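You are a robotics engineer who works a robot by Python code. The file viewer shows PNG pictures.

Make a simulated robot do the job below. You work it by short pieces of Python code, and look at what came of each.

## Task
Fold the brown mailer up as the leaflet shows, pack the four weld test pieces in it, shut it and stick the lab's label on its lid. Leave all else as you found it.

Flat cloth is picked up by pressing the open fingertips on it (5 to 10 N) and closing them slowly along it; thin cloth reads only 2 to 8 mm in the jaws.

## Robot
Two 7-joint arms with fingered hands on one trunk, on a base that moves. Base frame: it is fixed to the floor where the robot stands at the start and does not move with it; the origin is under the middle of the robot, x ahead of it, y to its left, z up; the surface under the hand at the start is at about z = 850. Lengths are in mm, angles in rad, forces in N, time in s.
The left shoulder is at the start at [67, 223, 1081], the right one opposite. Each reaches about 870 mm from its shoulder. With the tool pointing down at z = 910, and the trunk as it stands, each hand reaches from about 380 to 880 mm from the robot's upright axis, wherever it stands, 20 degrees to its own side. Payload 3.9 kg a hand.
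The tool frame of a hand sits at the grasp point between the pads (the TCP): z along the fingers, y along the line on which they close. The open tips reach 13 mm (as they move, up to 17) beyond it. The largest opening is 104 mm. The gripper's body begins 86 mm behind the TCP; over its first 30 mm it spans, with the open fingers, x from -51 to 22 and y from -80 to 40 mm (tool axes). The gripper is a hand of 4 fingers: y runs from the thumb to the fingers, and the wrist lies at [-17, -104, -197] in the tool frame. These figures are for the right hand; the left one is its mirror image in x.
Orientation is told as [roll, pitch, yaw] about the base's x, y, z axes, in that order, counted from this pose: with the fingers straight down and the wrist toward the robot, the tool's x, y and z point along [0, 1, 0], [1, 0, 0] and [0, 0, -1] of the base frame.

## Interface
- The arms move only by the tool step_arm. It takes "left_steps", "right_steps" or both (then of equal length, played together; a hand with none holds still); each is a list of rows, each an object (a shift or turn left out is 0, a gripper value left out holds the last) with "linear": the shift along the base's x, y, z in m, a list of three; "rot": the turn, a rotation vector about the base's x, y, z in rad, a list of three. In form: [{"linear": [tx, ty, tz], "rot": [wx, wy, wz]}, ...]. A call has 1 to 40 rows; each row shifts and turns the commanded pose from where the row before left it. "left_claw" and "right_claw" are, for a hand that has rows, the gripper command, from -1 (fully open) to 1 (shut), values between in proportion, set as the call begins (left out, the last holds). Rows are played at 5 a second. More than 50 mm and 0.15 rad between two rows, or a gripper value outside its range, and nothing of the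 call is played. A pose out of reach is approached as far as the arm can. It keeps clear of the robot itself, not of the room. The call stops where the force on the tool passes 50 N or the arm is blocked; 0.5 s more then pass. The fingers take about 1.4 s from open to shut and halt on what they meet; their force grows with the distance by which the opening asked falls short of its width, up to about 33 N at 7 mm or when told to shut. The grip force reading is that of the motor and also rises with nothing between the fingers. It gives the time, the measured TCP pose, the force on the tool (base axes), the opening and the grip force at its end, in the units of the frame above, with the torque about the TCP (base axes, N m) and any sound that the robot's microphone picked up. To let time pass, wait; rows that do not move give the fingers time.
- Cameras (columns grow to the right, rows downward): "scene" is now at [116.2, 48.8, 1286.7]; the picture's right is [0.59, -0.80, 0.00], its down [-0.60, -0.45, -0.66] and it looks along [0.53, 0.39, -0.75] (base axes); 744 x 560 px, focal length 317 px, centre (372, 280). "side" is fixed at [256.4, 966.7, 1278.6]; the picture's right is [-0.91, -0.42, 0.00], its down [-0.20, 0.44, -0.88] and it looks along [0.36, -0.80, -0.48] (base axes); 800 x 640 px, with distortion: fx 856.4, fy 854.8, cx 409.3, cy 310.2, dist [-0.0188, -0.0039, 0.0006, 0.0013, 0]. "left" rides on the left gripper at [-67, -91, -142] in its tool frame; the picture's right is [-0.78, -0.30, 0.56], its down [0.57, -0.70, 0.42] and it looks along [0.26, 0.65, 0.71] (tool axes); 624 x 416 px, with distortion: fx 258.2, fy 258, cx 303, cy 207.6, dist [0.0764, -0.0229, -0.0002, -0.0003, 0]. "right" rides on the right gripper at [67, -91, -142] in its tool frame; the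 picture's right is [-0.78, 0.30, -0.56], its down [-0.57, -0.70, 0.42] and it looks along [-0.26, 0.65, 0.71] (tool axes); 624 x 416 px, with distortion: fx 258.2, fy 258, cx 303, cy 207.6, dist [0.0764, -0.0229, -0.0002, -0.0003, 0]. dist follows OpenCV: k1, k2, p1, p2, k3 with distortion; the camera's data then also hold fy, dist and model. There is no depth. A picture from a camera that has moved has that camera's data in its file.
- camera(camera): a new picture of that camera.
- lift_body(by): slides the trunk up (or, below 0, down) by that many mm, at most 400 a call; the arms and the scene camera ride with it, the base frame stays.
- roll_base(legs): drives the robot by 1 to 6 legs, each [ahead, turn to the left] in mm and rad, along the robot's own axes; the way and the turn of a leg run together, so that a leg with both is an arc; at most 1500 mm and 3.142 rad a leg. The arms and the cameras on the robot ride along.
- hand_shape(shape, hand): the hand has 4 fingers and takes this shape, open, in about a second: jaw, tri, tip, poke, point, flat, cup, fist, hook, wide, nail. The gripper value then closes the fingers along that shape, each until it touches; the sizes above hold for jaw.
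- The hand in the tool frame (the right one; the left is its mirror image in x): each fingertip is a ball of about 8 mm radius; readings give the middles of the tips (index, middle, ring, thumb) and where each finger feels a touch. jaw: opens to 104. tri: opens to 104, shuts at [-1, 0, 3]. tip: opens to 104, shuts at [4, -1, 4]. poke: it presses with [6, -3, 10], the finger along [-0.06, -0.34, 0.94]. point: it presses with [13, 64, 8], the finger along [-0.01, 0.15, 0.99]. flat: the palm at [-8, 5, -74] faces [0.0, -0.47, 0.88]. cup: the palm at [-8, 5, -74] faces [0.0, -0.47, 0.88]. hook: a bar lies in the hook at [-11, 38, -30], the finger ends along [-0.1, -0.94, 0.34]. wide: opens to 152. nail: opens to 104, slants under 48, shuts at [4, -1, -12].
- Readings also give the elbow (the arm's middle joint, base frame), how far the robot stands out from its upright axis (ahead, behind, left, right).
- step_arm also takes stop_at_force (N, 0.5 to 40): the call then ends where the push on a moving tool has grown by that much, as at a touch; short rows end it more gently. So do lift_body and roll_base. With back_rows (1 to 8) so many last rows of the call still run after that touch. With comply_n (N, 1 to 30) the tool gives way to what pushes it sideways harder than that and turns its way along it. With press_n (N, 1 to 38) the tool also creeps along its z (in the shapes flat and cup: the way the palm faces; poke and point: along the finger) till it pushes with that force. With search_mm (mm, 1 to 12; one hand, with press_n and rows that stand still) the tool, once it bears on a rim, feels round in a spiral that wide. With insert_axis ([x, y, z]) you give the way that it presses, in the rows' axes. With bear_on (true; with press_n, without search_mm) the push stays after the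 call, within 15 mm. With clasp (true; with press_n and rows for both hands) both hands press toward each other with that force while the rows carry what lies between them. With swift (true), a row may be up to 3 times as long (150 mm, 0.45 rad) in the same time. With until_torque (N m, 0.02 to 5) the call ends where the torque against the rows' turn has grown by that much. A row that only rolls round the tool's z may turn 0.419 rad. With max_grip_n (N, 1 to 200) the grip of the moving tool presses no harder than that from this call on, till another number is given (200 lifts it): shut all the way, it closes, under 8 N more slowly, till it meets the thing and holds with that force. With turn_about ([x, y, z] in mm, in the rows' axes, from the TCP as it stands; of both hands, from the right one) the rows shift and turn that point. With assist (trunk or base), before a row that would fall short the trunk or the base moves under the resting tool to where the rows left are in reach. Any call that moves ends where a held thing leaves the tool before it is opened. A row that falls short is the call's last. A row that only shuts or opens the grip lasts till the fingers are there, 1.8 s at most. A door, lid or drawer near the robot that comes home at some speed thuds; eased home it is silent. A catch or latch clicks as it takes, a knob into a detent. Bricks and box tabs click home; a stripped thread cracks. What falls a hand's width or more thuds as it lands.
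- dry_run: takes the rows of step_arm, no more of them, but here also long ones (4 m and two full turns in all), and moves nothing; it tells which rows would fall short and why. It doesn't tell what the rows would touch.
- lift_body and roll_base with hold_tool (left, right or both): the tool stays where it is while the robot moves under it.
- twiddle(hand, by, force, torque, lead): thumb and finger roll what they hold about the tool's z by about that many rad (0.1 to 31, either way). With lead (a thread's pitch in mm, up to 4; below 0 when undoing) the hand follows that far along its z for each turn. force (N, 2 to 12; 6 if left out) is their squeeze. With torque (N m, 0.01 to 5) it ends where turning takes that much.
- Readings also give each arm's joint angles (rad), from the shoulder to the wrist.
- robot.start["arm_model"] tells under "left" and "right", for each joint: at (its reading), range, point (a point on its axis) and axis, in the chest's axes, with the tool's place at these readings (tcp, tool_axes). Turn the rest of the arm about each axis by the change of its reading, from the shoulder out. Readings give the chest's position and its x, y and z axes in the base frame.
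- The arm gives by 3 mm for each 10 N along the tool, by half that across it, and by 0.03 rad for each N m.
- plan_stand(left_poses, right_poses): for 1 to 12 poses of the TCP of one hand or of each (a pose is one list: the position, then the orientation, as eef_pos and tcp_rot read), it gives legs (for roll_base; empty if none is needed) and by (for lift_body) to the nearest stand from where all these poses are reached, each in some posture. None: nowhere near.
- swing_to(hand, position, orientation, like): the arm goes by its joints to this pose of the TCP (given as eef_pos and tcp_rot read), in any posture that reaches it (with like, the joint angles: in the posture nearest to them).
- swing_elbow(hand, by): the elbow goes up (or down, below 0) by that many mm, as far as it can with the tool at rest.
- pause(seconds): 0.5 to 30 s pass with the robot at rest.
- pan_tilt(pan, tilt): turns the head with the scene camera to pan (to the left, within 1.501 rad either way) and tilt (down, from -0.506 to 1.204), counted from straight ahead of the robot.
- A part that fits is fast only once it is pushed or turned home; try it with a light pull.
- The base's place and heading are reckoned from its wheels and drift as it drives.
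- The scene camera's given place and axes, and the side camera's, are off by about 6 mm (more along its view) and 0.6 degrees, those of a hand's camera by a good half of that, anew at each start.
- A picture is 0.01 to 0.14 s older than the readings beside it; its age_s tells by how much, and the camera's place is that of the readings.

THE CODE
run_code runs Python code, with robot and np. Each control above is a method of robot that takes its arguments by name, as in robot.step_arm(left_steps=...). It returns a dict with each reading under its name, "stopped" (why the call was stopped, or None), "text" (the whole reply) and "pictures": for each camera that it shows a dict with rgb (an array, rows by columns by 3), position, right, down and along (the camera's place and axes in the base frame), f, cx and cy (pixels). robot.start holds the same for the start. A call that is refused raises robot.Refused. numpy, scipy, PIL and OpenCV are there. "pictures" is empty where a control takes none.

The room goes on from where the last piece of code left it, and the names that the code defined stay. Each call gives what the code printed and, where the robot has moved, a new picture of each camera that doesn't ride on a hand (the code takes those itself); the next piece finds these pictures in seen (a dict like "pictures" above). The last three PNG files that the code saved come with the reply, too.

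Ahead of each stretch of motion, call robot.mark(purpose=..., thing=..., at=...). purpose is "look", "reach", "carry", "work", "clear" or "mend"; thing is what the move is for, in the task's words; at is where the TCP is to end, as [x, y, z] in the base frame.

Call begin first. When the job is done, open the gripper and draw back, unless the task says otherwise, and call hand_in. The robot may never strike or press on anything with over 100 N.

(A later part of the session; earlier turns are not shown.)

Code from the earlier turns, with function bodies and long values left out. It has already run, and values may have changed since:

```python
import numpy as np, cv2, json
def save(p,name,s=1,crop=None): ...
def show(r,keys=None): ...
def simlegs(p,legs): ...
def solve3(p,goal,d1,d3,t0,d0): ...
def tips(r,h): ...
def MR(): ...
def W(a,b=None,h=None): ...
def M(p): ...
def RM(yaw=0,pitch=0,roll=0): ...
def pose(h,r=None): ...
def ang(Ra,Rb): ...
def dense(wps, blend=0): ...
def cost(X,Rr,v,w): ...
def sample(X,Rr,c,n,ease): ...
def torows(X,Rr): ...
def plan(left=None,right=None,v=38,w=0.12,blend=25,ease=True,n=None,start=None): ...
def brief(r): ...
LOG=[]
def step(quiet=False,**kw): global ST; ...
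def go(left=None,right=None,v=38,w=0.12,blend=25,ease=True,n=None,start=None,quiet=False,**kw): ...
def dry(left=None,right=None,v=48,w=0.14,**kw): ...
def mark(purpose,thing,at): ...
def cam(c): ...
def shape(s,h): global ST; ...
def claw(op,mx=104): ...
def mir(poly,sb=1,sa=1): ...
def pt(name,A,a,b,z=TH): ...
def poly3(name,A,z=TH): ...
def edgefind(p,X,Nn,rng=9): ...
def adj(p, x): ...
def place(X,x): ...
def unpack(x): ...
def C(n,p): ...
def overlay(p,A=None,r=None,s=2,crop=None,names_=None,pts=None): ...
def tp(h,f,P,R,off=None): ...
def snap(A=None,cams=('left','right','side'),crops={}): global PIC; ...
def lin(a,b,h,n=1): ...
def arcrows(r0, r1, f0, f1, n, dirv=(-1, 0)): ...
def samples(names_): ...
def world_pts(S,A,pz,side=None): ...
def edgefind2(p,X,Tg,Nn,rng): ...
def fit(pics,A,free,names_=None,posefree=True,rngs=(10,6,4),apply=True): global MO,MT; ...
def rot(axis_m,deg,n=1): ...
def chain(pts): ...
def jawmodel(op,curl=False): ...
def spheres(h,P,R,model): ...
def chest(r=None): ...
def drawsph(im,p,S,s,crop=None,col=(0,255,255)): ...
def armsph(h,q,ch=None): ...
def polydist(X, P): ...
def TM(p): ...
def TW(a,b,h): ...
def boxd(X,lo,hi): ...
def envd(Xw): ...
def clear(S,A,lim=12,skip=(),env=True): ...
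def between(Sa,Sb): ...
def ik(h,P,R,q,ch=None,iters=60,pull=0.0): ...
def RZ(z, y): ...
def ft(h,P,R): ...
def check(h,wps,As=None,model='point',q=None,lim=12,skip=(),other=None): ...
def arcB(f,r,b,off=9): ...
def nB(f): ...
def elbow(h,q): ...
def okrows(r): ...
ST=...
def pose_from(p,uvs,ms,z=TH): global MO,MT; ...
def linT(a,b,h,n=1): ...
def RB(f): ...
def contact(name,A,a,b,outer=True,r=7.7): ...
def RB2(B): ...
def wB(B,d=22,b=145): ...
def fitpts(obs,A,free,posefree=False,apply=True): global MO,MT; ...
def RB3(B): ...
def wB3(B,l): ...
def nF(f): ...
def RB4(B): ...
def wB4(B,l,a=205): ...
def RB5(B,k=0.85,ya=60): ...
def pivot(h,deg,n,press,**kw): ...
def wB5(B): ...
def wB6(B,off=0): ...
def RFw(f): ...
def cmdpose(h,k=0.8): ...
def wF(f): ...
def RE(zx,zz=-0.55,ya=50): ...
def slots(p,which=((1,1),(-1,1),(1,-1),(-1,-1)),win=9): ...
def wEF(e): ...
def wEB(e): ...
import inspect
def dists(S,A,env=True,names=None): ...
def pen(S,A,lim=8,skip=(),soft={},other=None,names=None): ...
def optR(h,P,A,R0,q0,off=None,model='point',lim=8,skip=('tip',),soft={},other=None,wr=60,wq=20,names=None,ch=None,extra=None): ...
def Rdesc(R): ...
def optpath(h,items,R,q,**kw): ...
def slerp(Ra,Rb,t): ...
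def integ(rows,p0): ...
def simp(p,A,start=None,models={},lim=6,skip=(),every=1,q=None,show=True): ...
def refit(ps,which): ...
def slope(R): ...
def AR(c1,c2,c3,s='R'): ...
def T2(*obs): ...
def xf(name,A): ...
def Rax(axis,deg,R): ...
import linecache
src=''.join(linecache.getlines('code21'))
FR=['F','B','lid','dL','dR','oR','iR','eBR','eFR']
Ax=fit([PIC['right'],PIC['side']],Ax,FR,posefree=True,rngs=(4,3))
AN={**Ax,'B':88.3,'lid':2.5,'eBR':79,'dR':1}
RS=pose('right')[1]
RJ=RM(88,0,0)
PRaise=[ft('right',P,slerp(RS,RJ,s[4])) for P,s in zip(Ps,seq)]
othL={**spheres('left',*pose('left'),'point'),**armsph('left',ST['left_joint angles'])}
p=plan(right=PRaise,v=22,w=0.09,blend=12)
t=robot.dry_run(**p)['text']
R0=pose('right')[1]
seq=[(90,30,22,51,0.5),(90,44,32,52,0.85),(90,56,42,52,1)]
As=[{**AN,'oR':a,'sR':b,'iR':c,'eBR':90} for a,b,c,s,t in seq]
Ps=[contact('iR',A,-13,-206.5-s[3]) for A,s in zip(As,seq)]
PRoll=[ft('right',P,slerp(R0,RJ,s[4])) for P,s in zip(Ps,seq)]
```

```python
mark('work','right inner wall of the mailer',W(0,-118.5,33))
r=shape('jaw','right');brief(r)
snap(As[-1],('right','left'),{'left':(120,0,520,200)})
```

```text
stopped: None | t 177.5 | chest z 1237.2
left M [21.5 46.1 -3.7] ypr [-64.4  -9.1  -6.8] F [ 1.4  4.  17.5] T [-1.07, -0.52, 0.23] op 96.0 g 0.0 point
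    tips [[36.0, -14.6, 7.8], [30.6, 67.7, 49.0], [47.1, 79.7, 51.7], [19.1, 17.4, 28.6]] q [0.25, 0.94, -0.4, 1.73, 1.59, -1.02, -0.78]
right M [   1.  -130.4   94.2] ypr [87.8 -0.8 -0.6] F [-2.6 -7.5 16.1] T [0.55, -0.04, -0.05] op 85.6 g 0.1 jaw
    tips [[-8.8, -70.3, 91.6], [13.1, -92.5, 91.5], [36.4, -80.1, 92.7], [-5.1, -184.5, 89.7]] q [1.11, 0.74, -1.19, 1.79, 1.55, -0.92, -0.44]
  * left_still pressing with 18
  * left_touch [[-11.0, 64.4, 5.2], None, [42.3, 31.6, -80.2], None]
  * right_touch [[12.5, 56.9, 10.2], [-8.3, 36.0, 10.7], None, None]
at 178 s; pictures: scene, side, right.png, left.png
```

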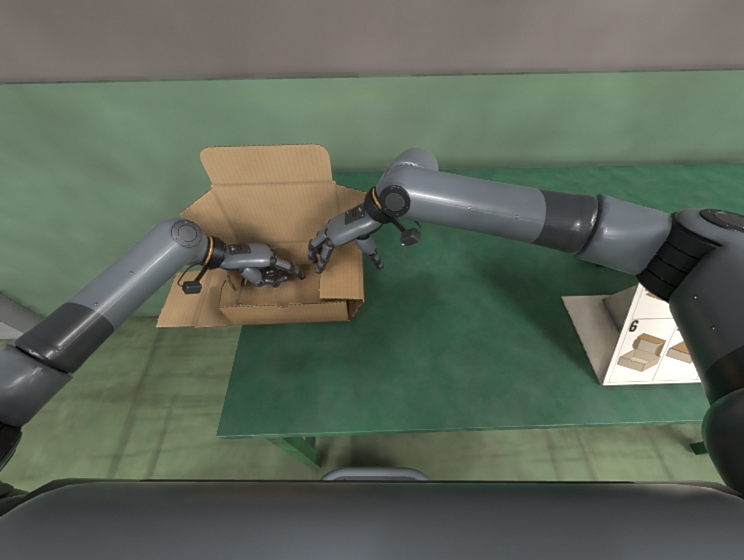

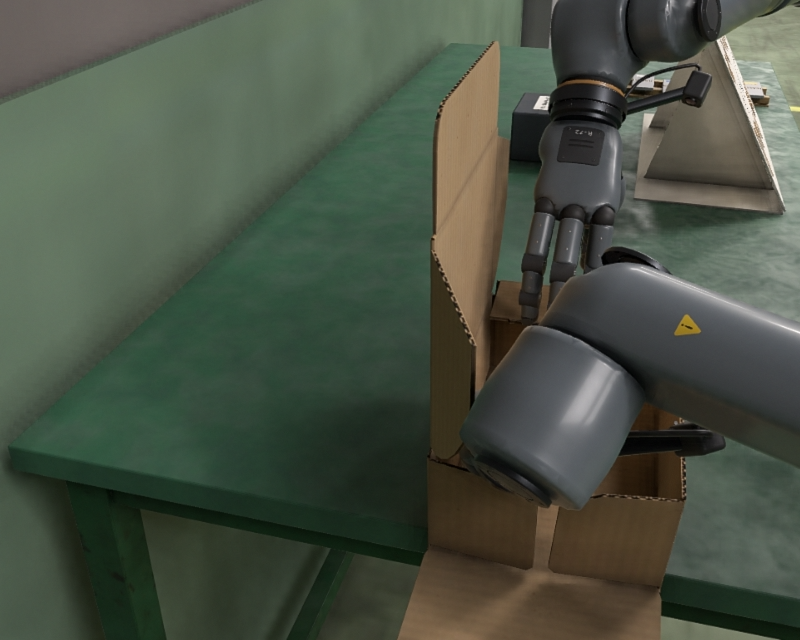

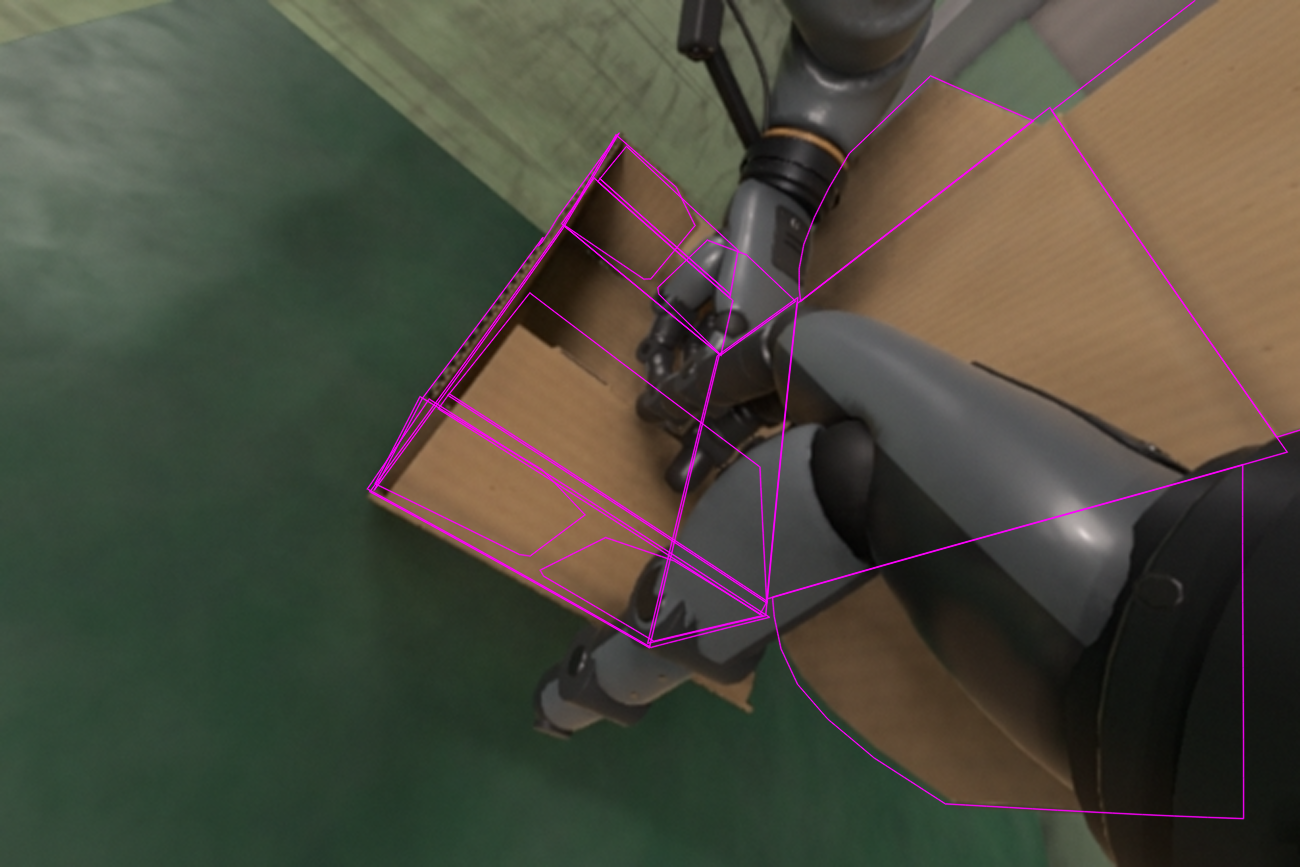

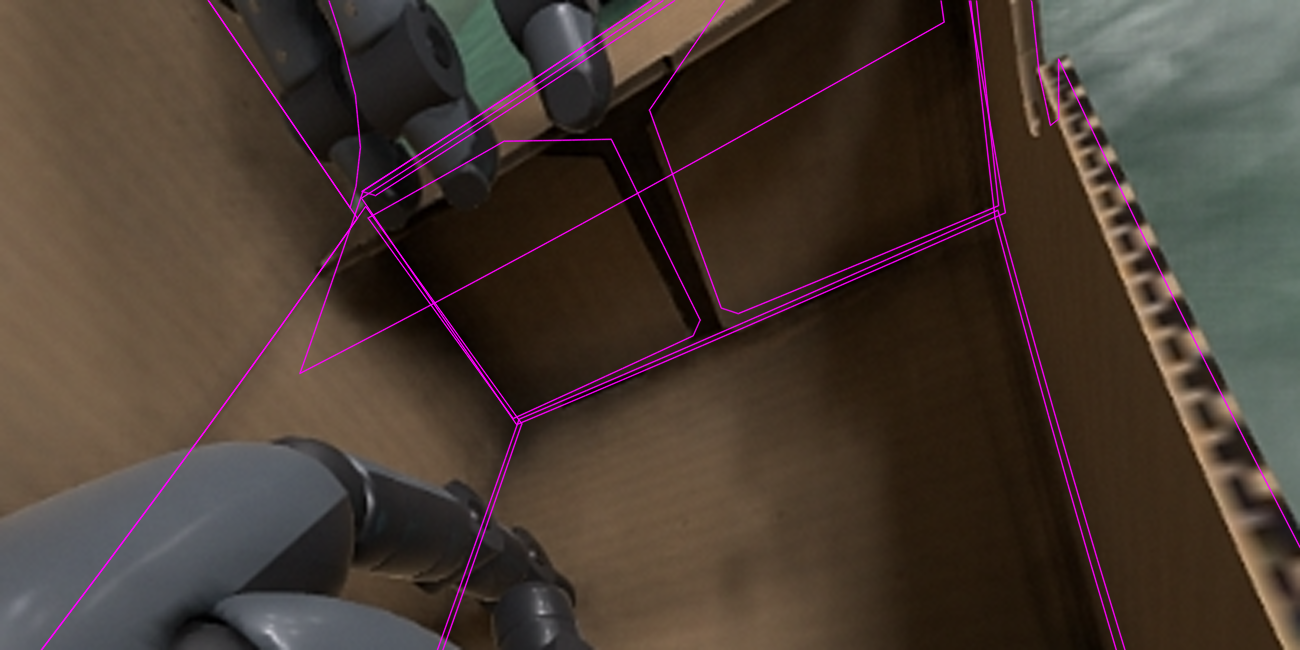

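```python
PIC['side']=C('side',cam('side'));PIC['scene']=C('scene',cam('scene'))
Ax=fit([PIC['right'],PIC['side'],PIC['scene']],{**AN,'oR':72,'sR':60,'iR':48,'eBR':88},['F','B','lid','dL','oR','iR'],posefree=True)
save(overlay(PIC['right'],Ax,ST,s=2),'right.png');save(overlay(PIC['scene'],Ax,ST,s=5,crop=(200,170,420,350)),'scene.png');save(overlay(PIC['left'],Ax,ST,s=2),'left.png')
print(pt('iR',Ax,0,-284),pt('iR',Ax,0,-206.5));brief(ST)
```

```text
shift [-0.7 -1.1] turn -0.06 {'F': np.float64(88.3), 'B': np.float64(85.9), 'lid': np.float64(5.0), 'dL': np.float64(32.5), 'oR': np.float64(67.3), 'iR': np.float64(50.4)} [(45, 0.87), (92, 0.32), (171, 0.44)]
[  0.  -70.2  81.6] [   0.  -147.7   78.6]
stopped: None | t 177.5 | chest z 1237.2
left M [22.2 47.3 -3.7] ypr [-64.3  -9.1  -6.8] F [ 1.4  4.  17.5] T [-1.07, -0.52, 0.23] op 96.0 g 0.0 point
    tips [[36.7, -13.5, 7.8], [31.2, 68.8, 49.0], [47.7, 80.8, 51.7], [19.8, 18.5, 28.6]] q [0.25, 0.94, -0.4, 1.73, 1.59, -1.02, -0.78]
right M [   1.8 -129.3   94.2] ypr [87.9 -0.8 -0.6] F [-2.6 -7.5 16.1] T [0.55, -0.04, -0.05] op 85.6 g 0.1 jaw
    tips [[-8.0, -69.2, 91.6], [13.9, -91.4, 91.5], [37.1, -79.0, 92.7], [-4.2, -183.4, 89.7]] q [1.11, 0.74, -1.19, 1.79, 1.55, -0.92, -0.44]
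  * left_still pressing with 18
  * left_touch [[-11.0, 64.4, 5.2], None, [42.3, 31.6, -80.2], None]
  * right_touch [[12.5, 56.9, 10.2], [-8.3, 36.0, 10.7], None, None]
at 178 s; pictures: right.png, scene.png, left.png
```

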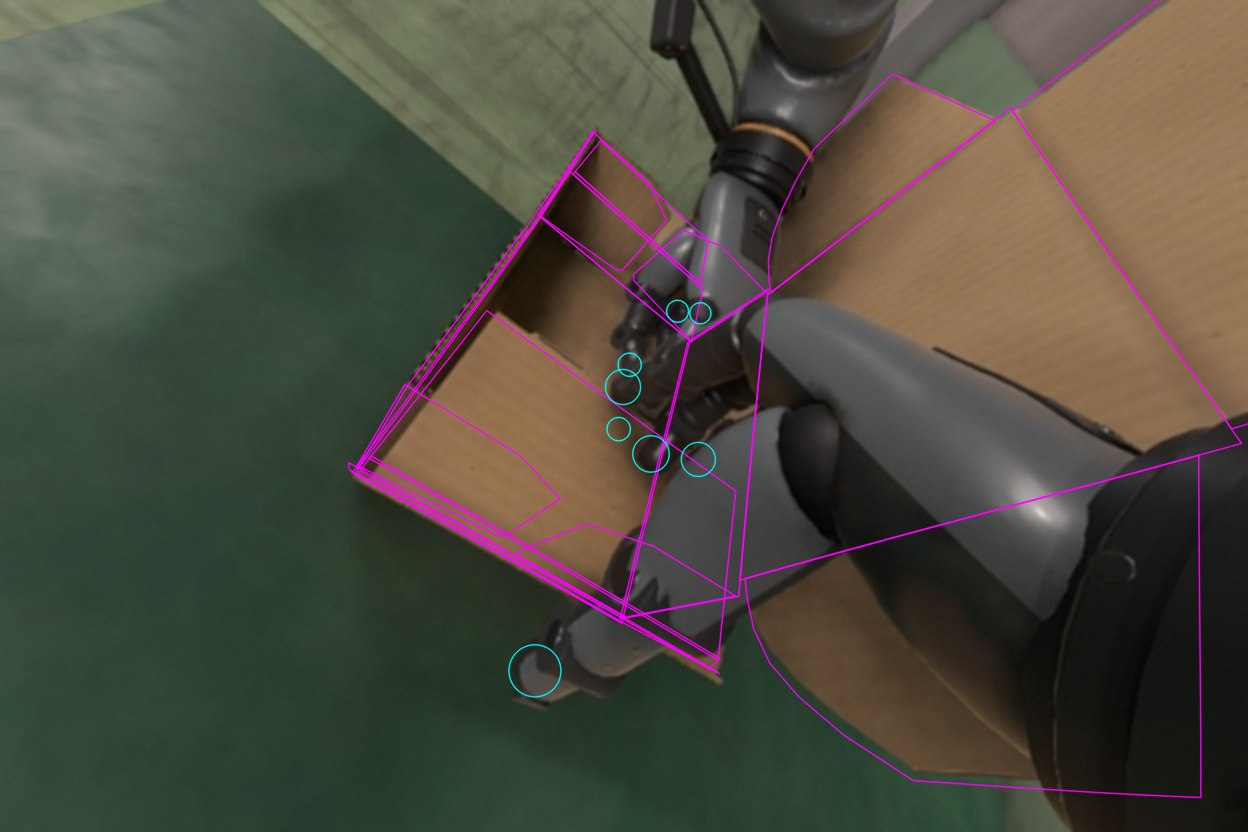

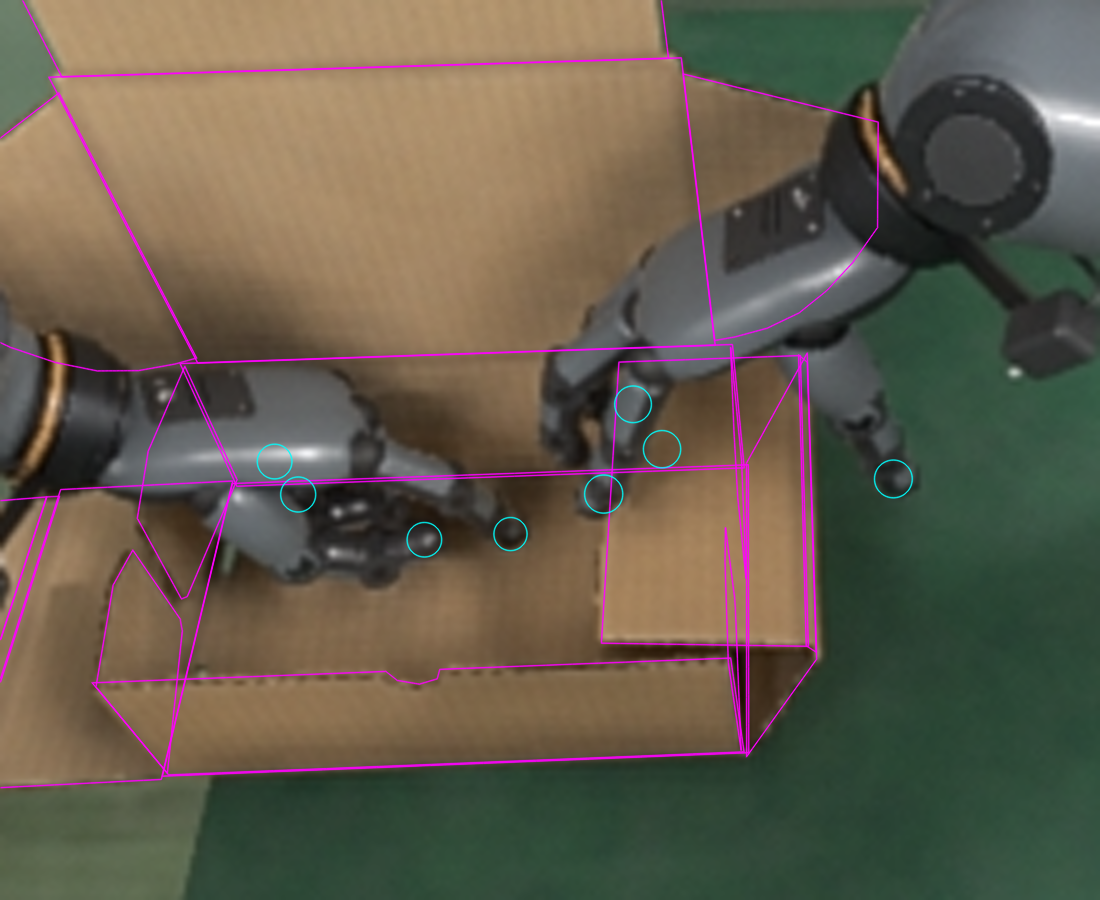

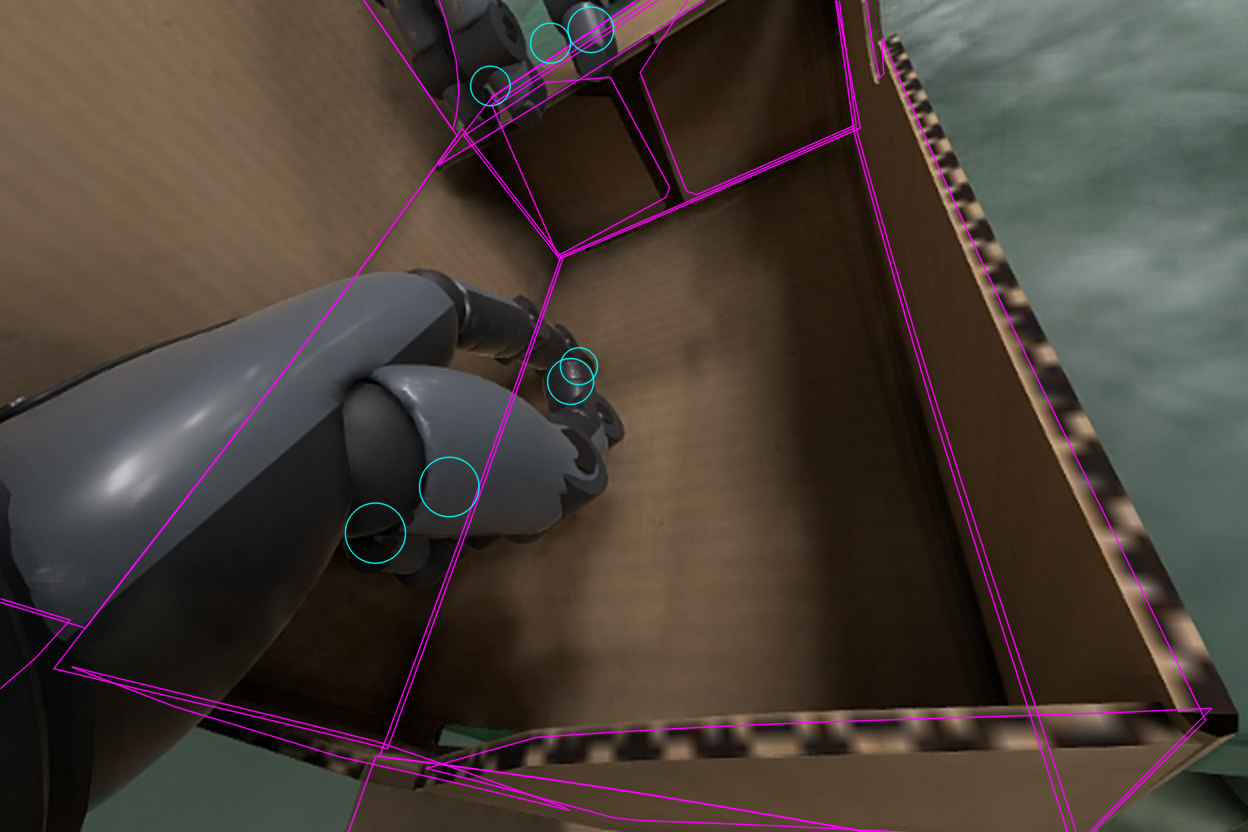

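```python
r=robot.camera(camera='left');print([k for k in r if k!='pictures'])
if 'right_fingertips' in r: ST={**ST,**r};brief(ST)
save(r['pictures']['left'],'l.png',6,(190,0,370,110))
save(cam('right'),'r.png',5,(230,130,440,300))
```

```text
['stopped', 'text', 'taken']
at 178 s; pictures: l.png, r.png
```

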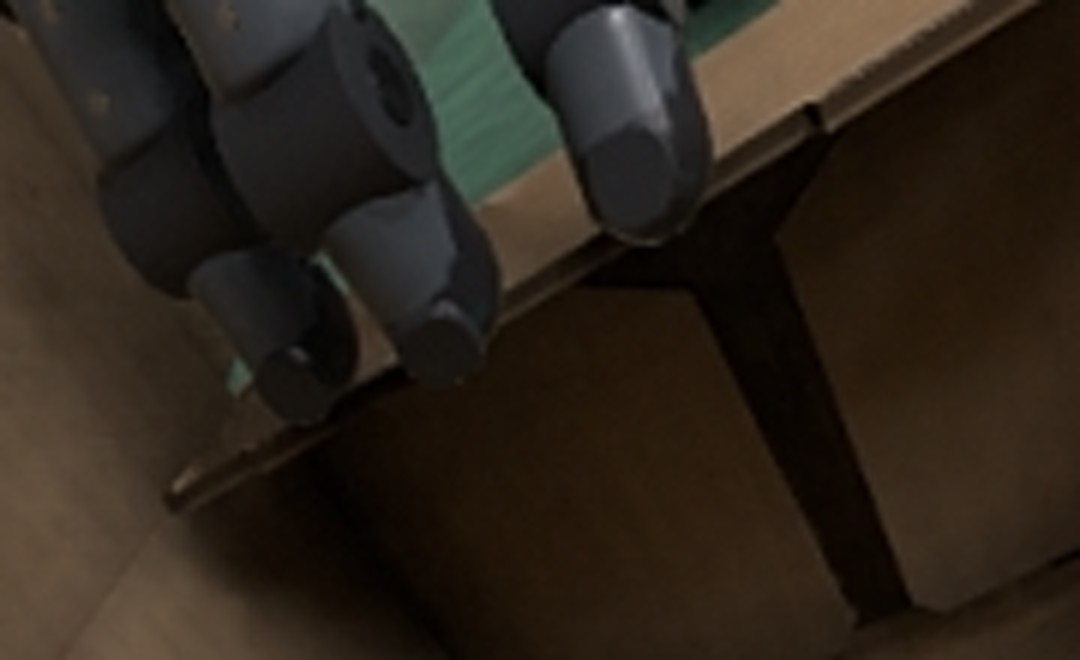

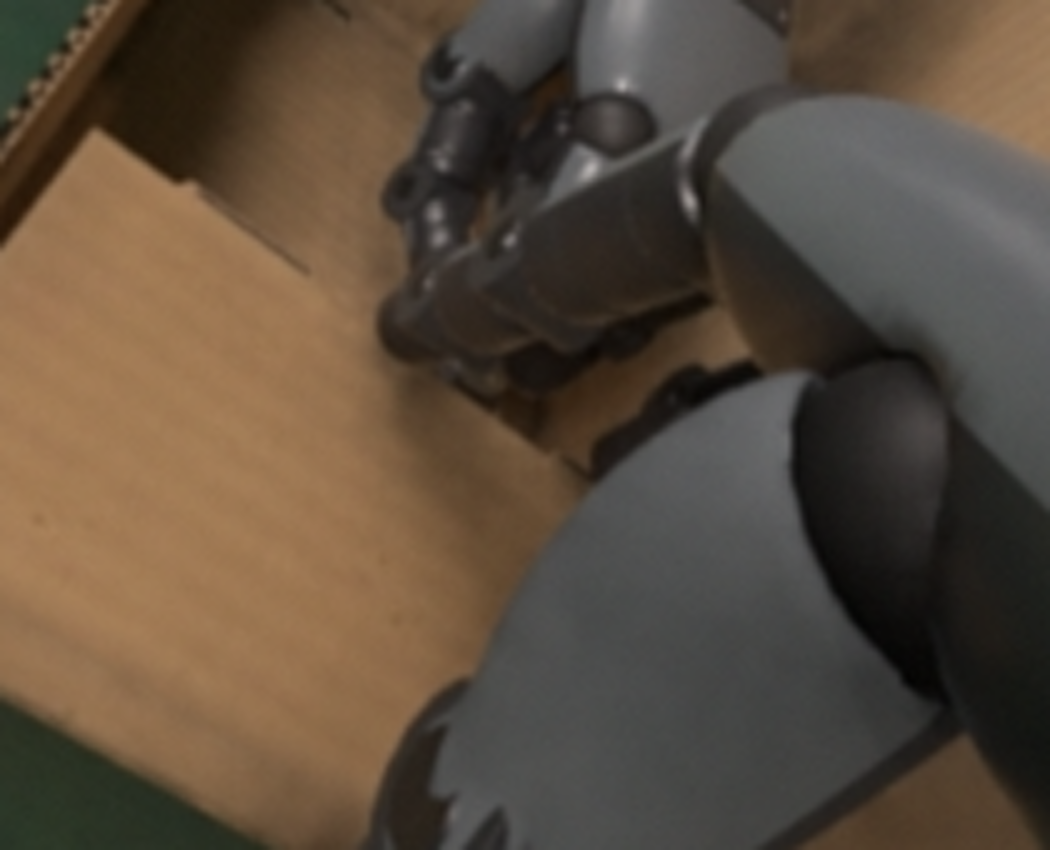

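```python
AN={**Ax,'B':88,'lid':2.5}
Pc,Rc=pose('right',LOG[-1]);print(M(Pc))
def jawpose(h,finger_bh,op,pitch,a=0,yaw=None):
    # TCP pose that puts the middle of the finger tips at (b,h) for a given opening
    R_=RM(yaw if yaw is not None else (88 if h=='right' else -88),pitch,0);off=np.array([0,op/2+8,3.5])
    P=W(a,*finger_bh)-R_@off;return (P,R_)
w=[jawpose('right',(-70,93),104,-8,a=2),jawpose('right',(-72,97),104,-28,a=2)]
p=plan(right=w,v=25,w=0.11,blend=8,start={'right':(Pc,Rc)})
simp(p,AN,{'right':(Pc,Rc)},models={'right':jawmodel(104)},lim=8)
mark('mend','right outer wall of the mailer, leaning out',w[-1][0])
r=step(**p)
snap(AN,('right','left'),{'left':(120,0,520,200)})
```

```text
[   0.3 -126.5   86.7]
0  r[0, -128, 87] [('middle', 'iR', -4), ('index', 'iR', -3), ('ring', 'iR', -1)] 
1  r[0, -130, 88] [('middle', 'iR', 1), ('index', 'iR', 2), ('ring', 'iR', 5)] 
2  r[0, -129, 83] [('middle', 'iR', 3), ('index', 'iR', 4), ('ring', 'iR', 7)] 
3  r[0, -128, 78] [('middle', 'iR', 4), ('index', 'iR', 5), ('ring', 'iR', 8)] 
4  r[0, -127, 74] [('middle', 'iR', 5), ('index', 'iR', 6)] 
5  r[0, -127, 72] [('middle', 'iR', 5), ('index', 'iR', 6)] 
{'left': [0.25, 0.93, -0.4, 1.73, 1.59, -1.02, -0.79], 'right': [0.78, 0.74, -0.93, 1.71, 1.94, -0.75, -1.01]}
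stopped: None | t 180.4 | chest z 1235.5
left M [22.9 48.1 -3.2] ypr [-64.3  -9.2  -7.5] F [ 0.6  1.1 18.2] T [-1.07, -0.51, 0.06] op 0.1 g 0.0 point
    tips [[38.5, -13.7, 8.9], [32.6, 70.0, 49.2], [49.3, 81.8, 51.3], [20.8, 19.6, 29.3]] q [0.26, 0.94, -0.4, 1.74, 1.6, -1.03, -0.78]
right M [   2.2 -124.7   69.8] ypr [ 88.1 -28.   -0.5] F [-0.1  0.7  0.5] T [0.0, 0.02, 0.0] op 103.9 g 0.1 jaw
    tips [[-10.0, -68.9, 96.0], [15.5, -70.1, 94.5], [38.7, -72.3, 97.6], [0.2, -177.1, 40.9]] q [0.78, 0.76, -0.94, 1.73, 1.93, -0.74, -1.01]
  * left_still pressing with 18
  * left_touch [[-11.4, 63.9, 5.6], None, [41.4, 32.2, -79.9], None]
  * right_touch [[11.5, 48.1, -6.9], None, None, None]
  * right joints allow a turn about the tool's z of [0.349, -2.618]
Traceback (most recent call last):
  File "code107", line 12, in <module>
    snap(AN,('right','left'),{'left':(120,0,520,200)})
    ~~~~^^^^^^^^^^^^^^^^^^^^^^^^^^^^^^^^^^^^^^^^^^^^^^
  File "code15", line 18, in snap
    p=C(c,cam(c));PIC[c]=p
  File "code14", line 3, in C
    def C(n,p): return adj(p,CS[n])
                       ~~~^^^^^^^^^
  File "code13", line 57, in adj
    R_=Rc(p);u_,_,vt=np.linalg.svd(R_);R_=u_@vt
TypeError: 'numpy.ndarray' object is not callable
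at 180 s; pictures: scene, side
```

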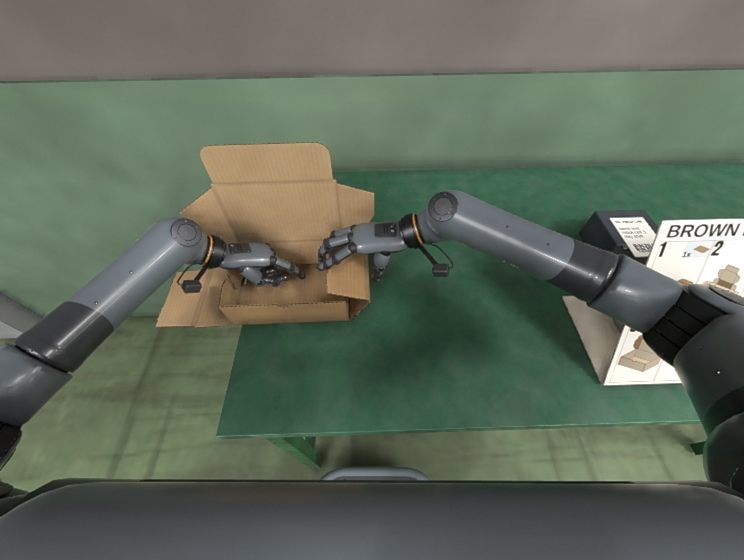

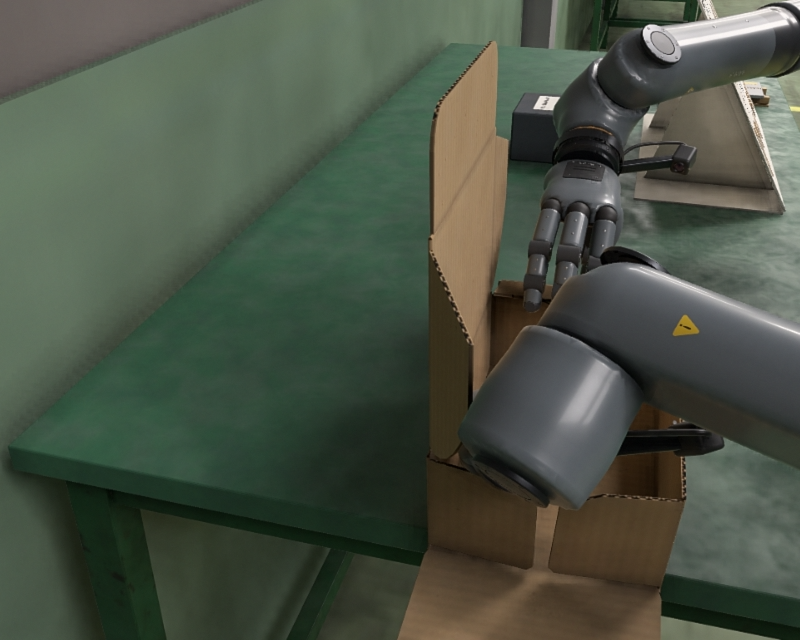

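```python
def restore(name):
    import ast
    best=None
    for i in range(1,400):
        s=''.join(linecache.getlines('code%d'%i))
        if 'def '+name+'(' in s:
            try:
                for nd in ast.parse(s).body:
                    if isinstance(nd,ast.FunctionDef) and nd.name==name: best=ast.get_source_segment(s,nd)
            except Exception: pass
    print(best);exec(best,globals())
restore('Rc')
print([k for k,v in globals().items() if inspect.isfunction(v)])
snap(None,('right','left','scene'))
Ax=fit([PIC['right'],PIC['scene']],{**AN,'oR':60,'sR':55,'iR':47},['oR','iR'],names_=['oR','iR'],posefree=False)
save(overlay(PIC['right'],Ax,ST,s=2),'right.png');save(overlay(PIC['scene'],Ax,ST,s=5,crop=(200,170,420,350)),'scene.png');save(PIC['left'],'left.png',6,(190,0,370,110))
print(pt('iR',Ax,0,-284),pt('iR',Ax,0,-206.5))
```

```text
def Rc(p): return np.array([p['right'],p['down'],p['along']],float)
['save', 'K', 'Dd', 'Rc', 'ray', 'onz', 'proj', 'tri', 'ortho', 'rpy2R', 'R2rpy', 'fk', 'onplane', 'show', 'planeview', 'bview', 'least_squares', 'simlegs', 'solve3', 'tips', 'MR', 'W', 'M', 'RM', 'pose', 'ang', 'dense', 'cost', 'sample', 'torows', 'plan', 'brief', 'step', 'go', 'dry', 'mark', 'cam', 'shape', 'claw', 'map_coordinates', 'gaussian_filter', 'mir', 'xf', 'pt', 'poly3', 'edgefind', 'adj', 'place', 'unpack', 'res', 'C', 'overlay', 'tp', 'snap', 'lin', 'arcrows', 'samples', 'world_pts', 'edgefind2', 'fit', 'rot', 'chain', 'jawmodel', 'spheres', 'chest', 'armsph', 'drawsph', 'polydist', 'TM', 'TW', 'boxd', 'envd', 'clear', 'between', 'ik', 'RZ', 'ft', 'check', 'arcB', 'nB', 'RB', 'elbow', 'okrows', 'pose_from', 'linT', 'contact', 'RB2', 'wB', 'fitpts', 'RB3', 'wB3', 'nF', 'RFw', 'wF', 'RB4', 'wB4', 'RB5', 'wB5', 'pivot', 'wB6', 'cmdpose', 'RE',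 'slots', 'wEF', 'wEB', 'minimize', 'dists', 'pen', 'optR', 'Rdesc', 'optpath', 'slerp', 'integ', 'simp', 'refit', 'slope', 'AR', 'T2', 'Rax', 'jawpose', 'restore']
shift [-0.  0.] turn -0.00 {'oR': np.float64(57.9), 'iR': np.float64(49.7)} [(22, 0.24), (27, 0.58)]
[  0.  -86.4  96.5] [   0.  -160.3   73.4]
at 180 s; pictures: right.png, scene.png, left.png
```

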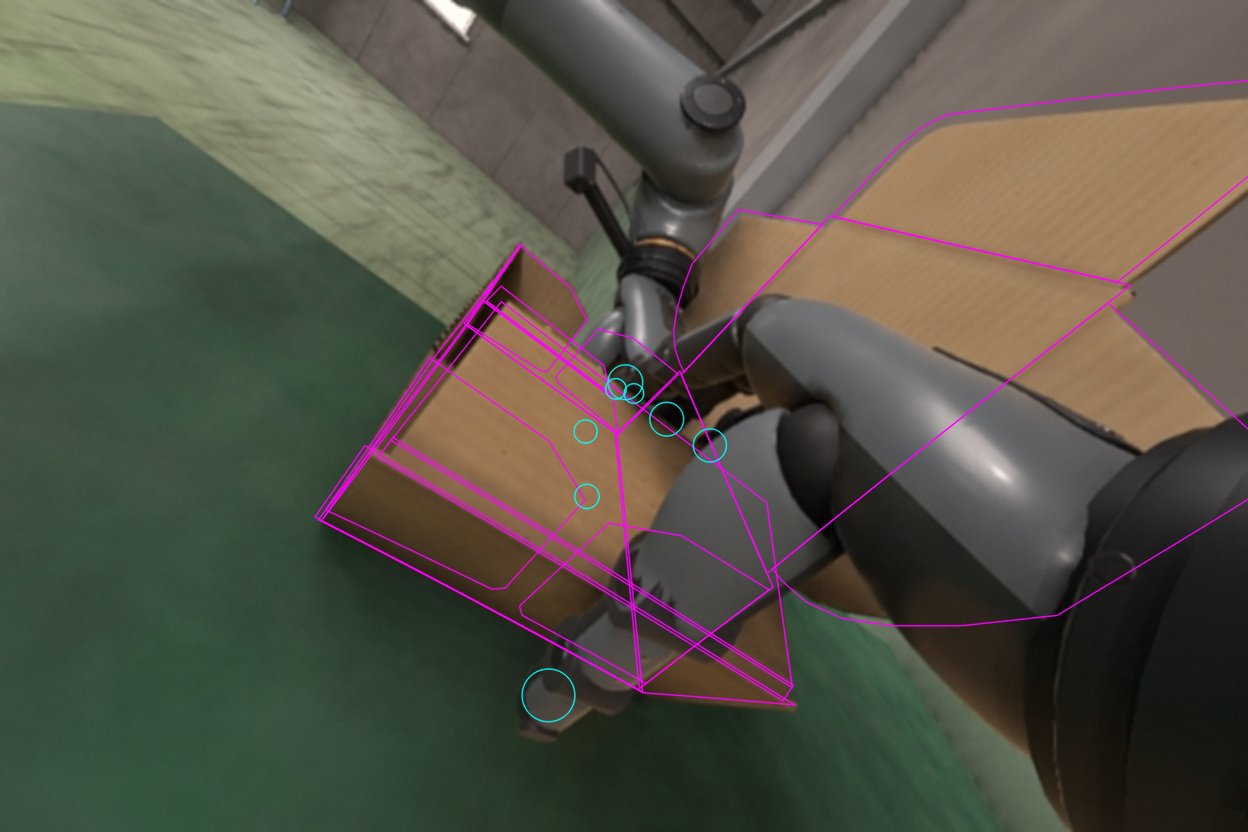

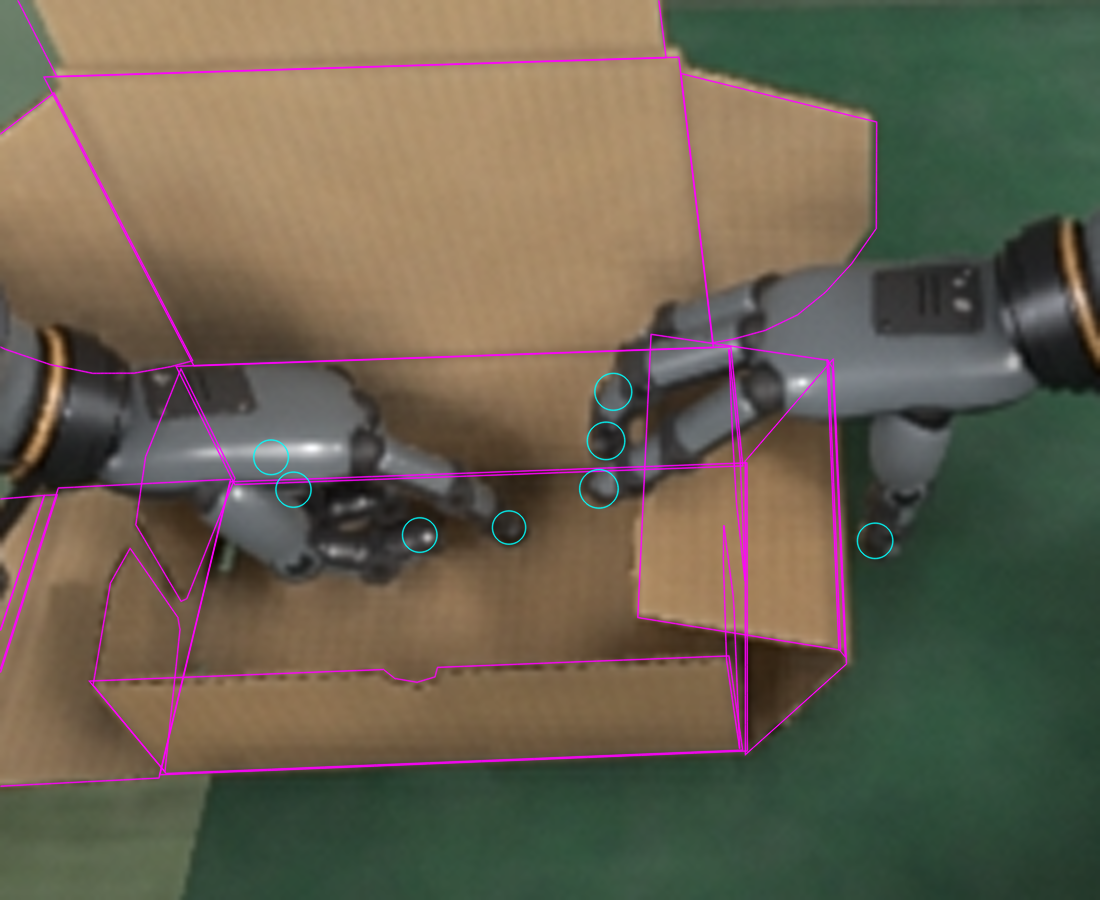

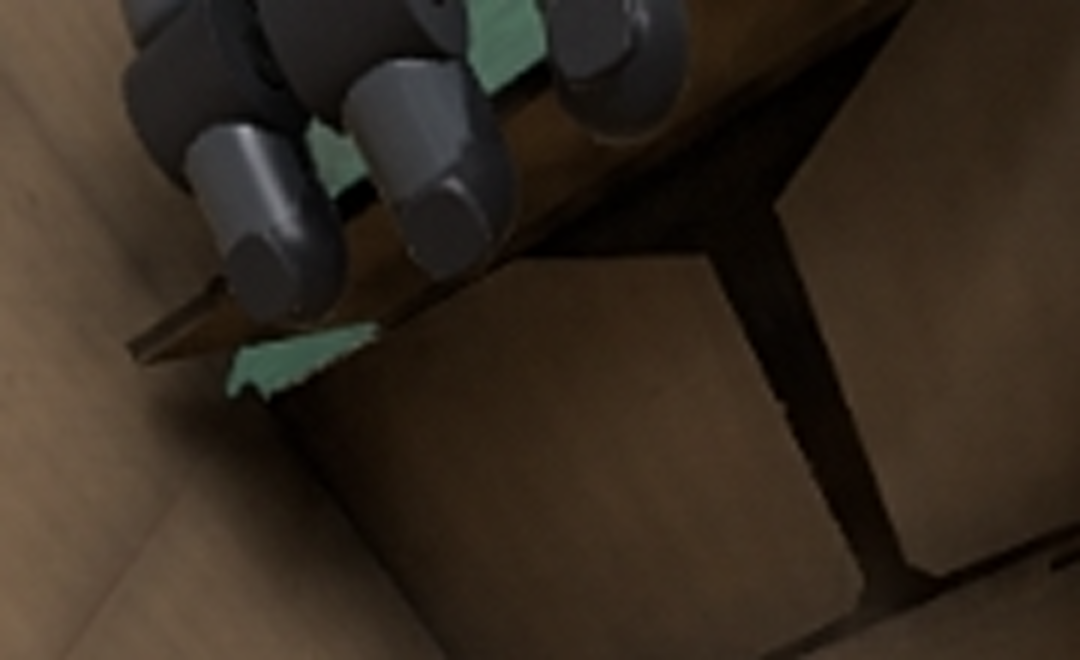

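```python
def thumbpose(h,thumb_bh,op,pitch,a=2,yaw=None):
    R_=RM(yaw if yaw is not None else (88 if h=='right' else -88),pitch,0);off=np.array([0,-(op/2+8),1.0])
    return (W(a,*thumb_bh)-R_@off,R_)
w=[thumbpose('right',(-160,56),104,-29),thumbpose('right',(-133.5,62),104,-30)]
p=plan(right=w,v=16,w=0.11,blend=8)
simp(p,lambda t:{**AN,'oR':58+32*t,'sR':50,'iR':42},models={'right':jawmodel(104)},lim=8)
r=step(**p)
snap(None,('right','left','scene'))
Ax=fit([PIC['right'],PIC['scene']],{**AN,'oR':88,'sR':47,'iR':42},['oR','iR'],names_=['oR','iR'],posefree=False)
save(overlay(PIC['right'],Ax,ST,s=2),'right.png');save(overlay(PIC['scene'],Ax,ST,s=5,crop=(200,170,420,350)),'scene.png');save(overlay(PIC['left'],Ax,ST,s=3,crop=(120,0,520,200)),'left.png')
print(pt('iR',Ax,0,-284),pt('iR',Ax,0,-206.5))
```

```text
0  r[3, -120, 74] [('middle', 'iR', 4), ('index', 'iR', 5), ('ring', 'iR', 5)] 
1  r[3, -112, 82] [('middle', 'iR', 7), ('ring', 'iR', 7), ('index', 'iR', 8)] 
2  r[4, -99, 88] [('thumb', 'oR', 4), ('thumb', 'sR', 7)] 
3  r[4, -88, 91] [('thumb', 'oR', 0), ('thumb', 'sR', 6)] 
4  r[4, -82, 93] [('thumb', 'eBR', 3), ('thumb', 'oR', 3)] 
{'left': [0.26, 0.94, -0.4, 1.73, 1.6, -1.04, -0.78], 'right': [0.84, 0.68, -0.97, 1.71, 1.9, -0.69, -0.93]}
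stopped: None | t 181.9 | chest z 1235.5
left M [23.1 47.7 -3.6] ypr [-64.3  -9.2  -7.4] F [ 0.4  0.8 18. ] T [-1.05, -0.58, 0.05] op 96.2 g 0.1 point
    tips [[37.6, -13.4, 9.3], [32.7, 69.6, 48.8], [49.3, 81.3, 51.0], [20.9, 19.1, 28.9]] q [0.26, 0.94, -0.4, 1.74, 1.6, -1.03, -0.78]
right M [  2.4 -84.1  91.7] ypr [ 87.9 -29.5   0.1] F [-0.3 -0.4 -0.2] T [-0.04, 0.02, 0.01] op 103.9 g 0.0 jaw
    tips [[-8.7, -30.9, 118.6], [15.8, -30.2, 117.8], [39.1, -32.5, 120.6], [-0.0, -137.1, 60.8]] q [0.83, 0.68, -0.96, 1.72, 1.89, -0.7, -0.92]
  * left_still pressing with 18
  * left_touch [[-9.7, 65.8, 5.4], None, [42.3, 32.4, -80.1], None]
  * right_touch [None, None, None, [1.0, -54.5, 2.6]]
  * right joints allow a turn about the tool's z of [0.175, -2.618]
shift [ 0. -0.] turn 0.00 {'oR': np.float64(82.5), 'iR': np.float64(30.4)} [(16, 0.86), (18, 0.61)]
[  0.  -54.1 110.7] [   0.  -126.8   84. ]
at 182 s; pictures: scene, side, right.png, scene.png, left.png
```

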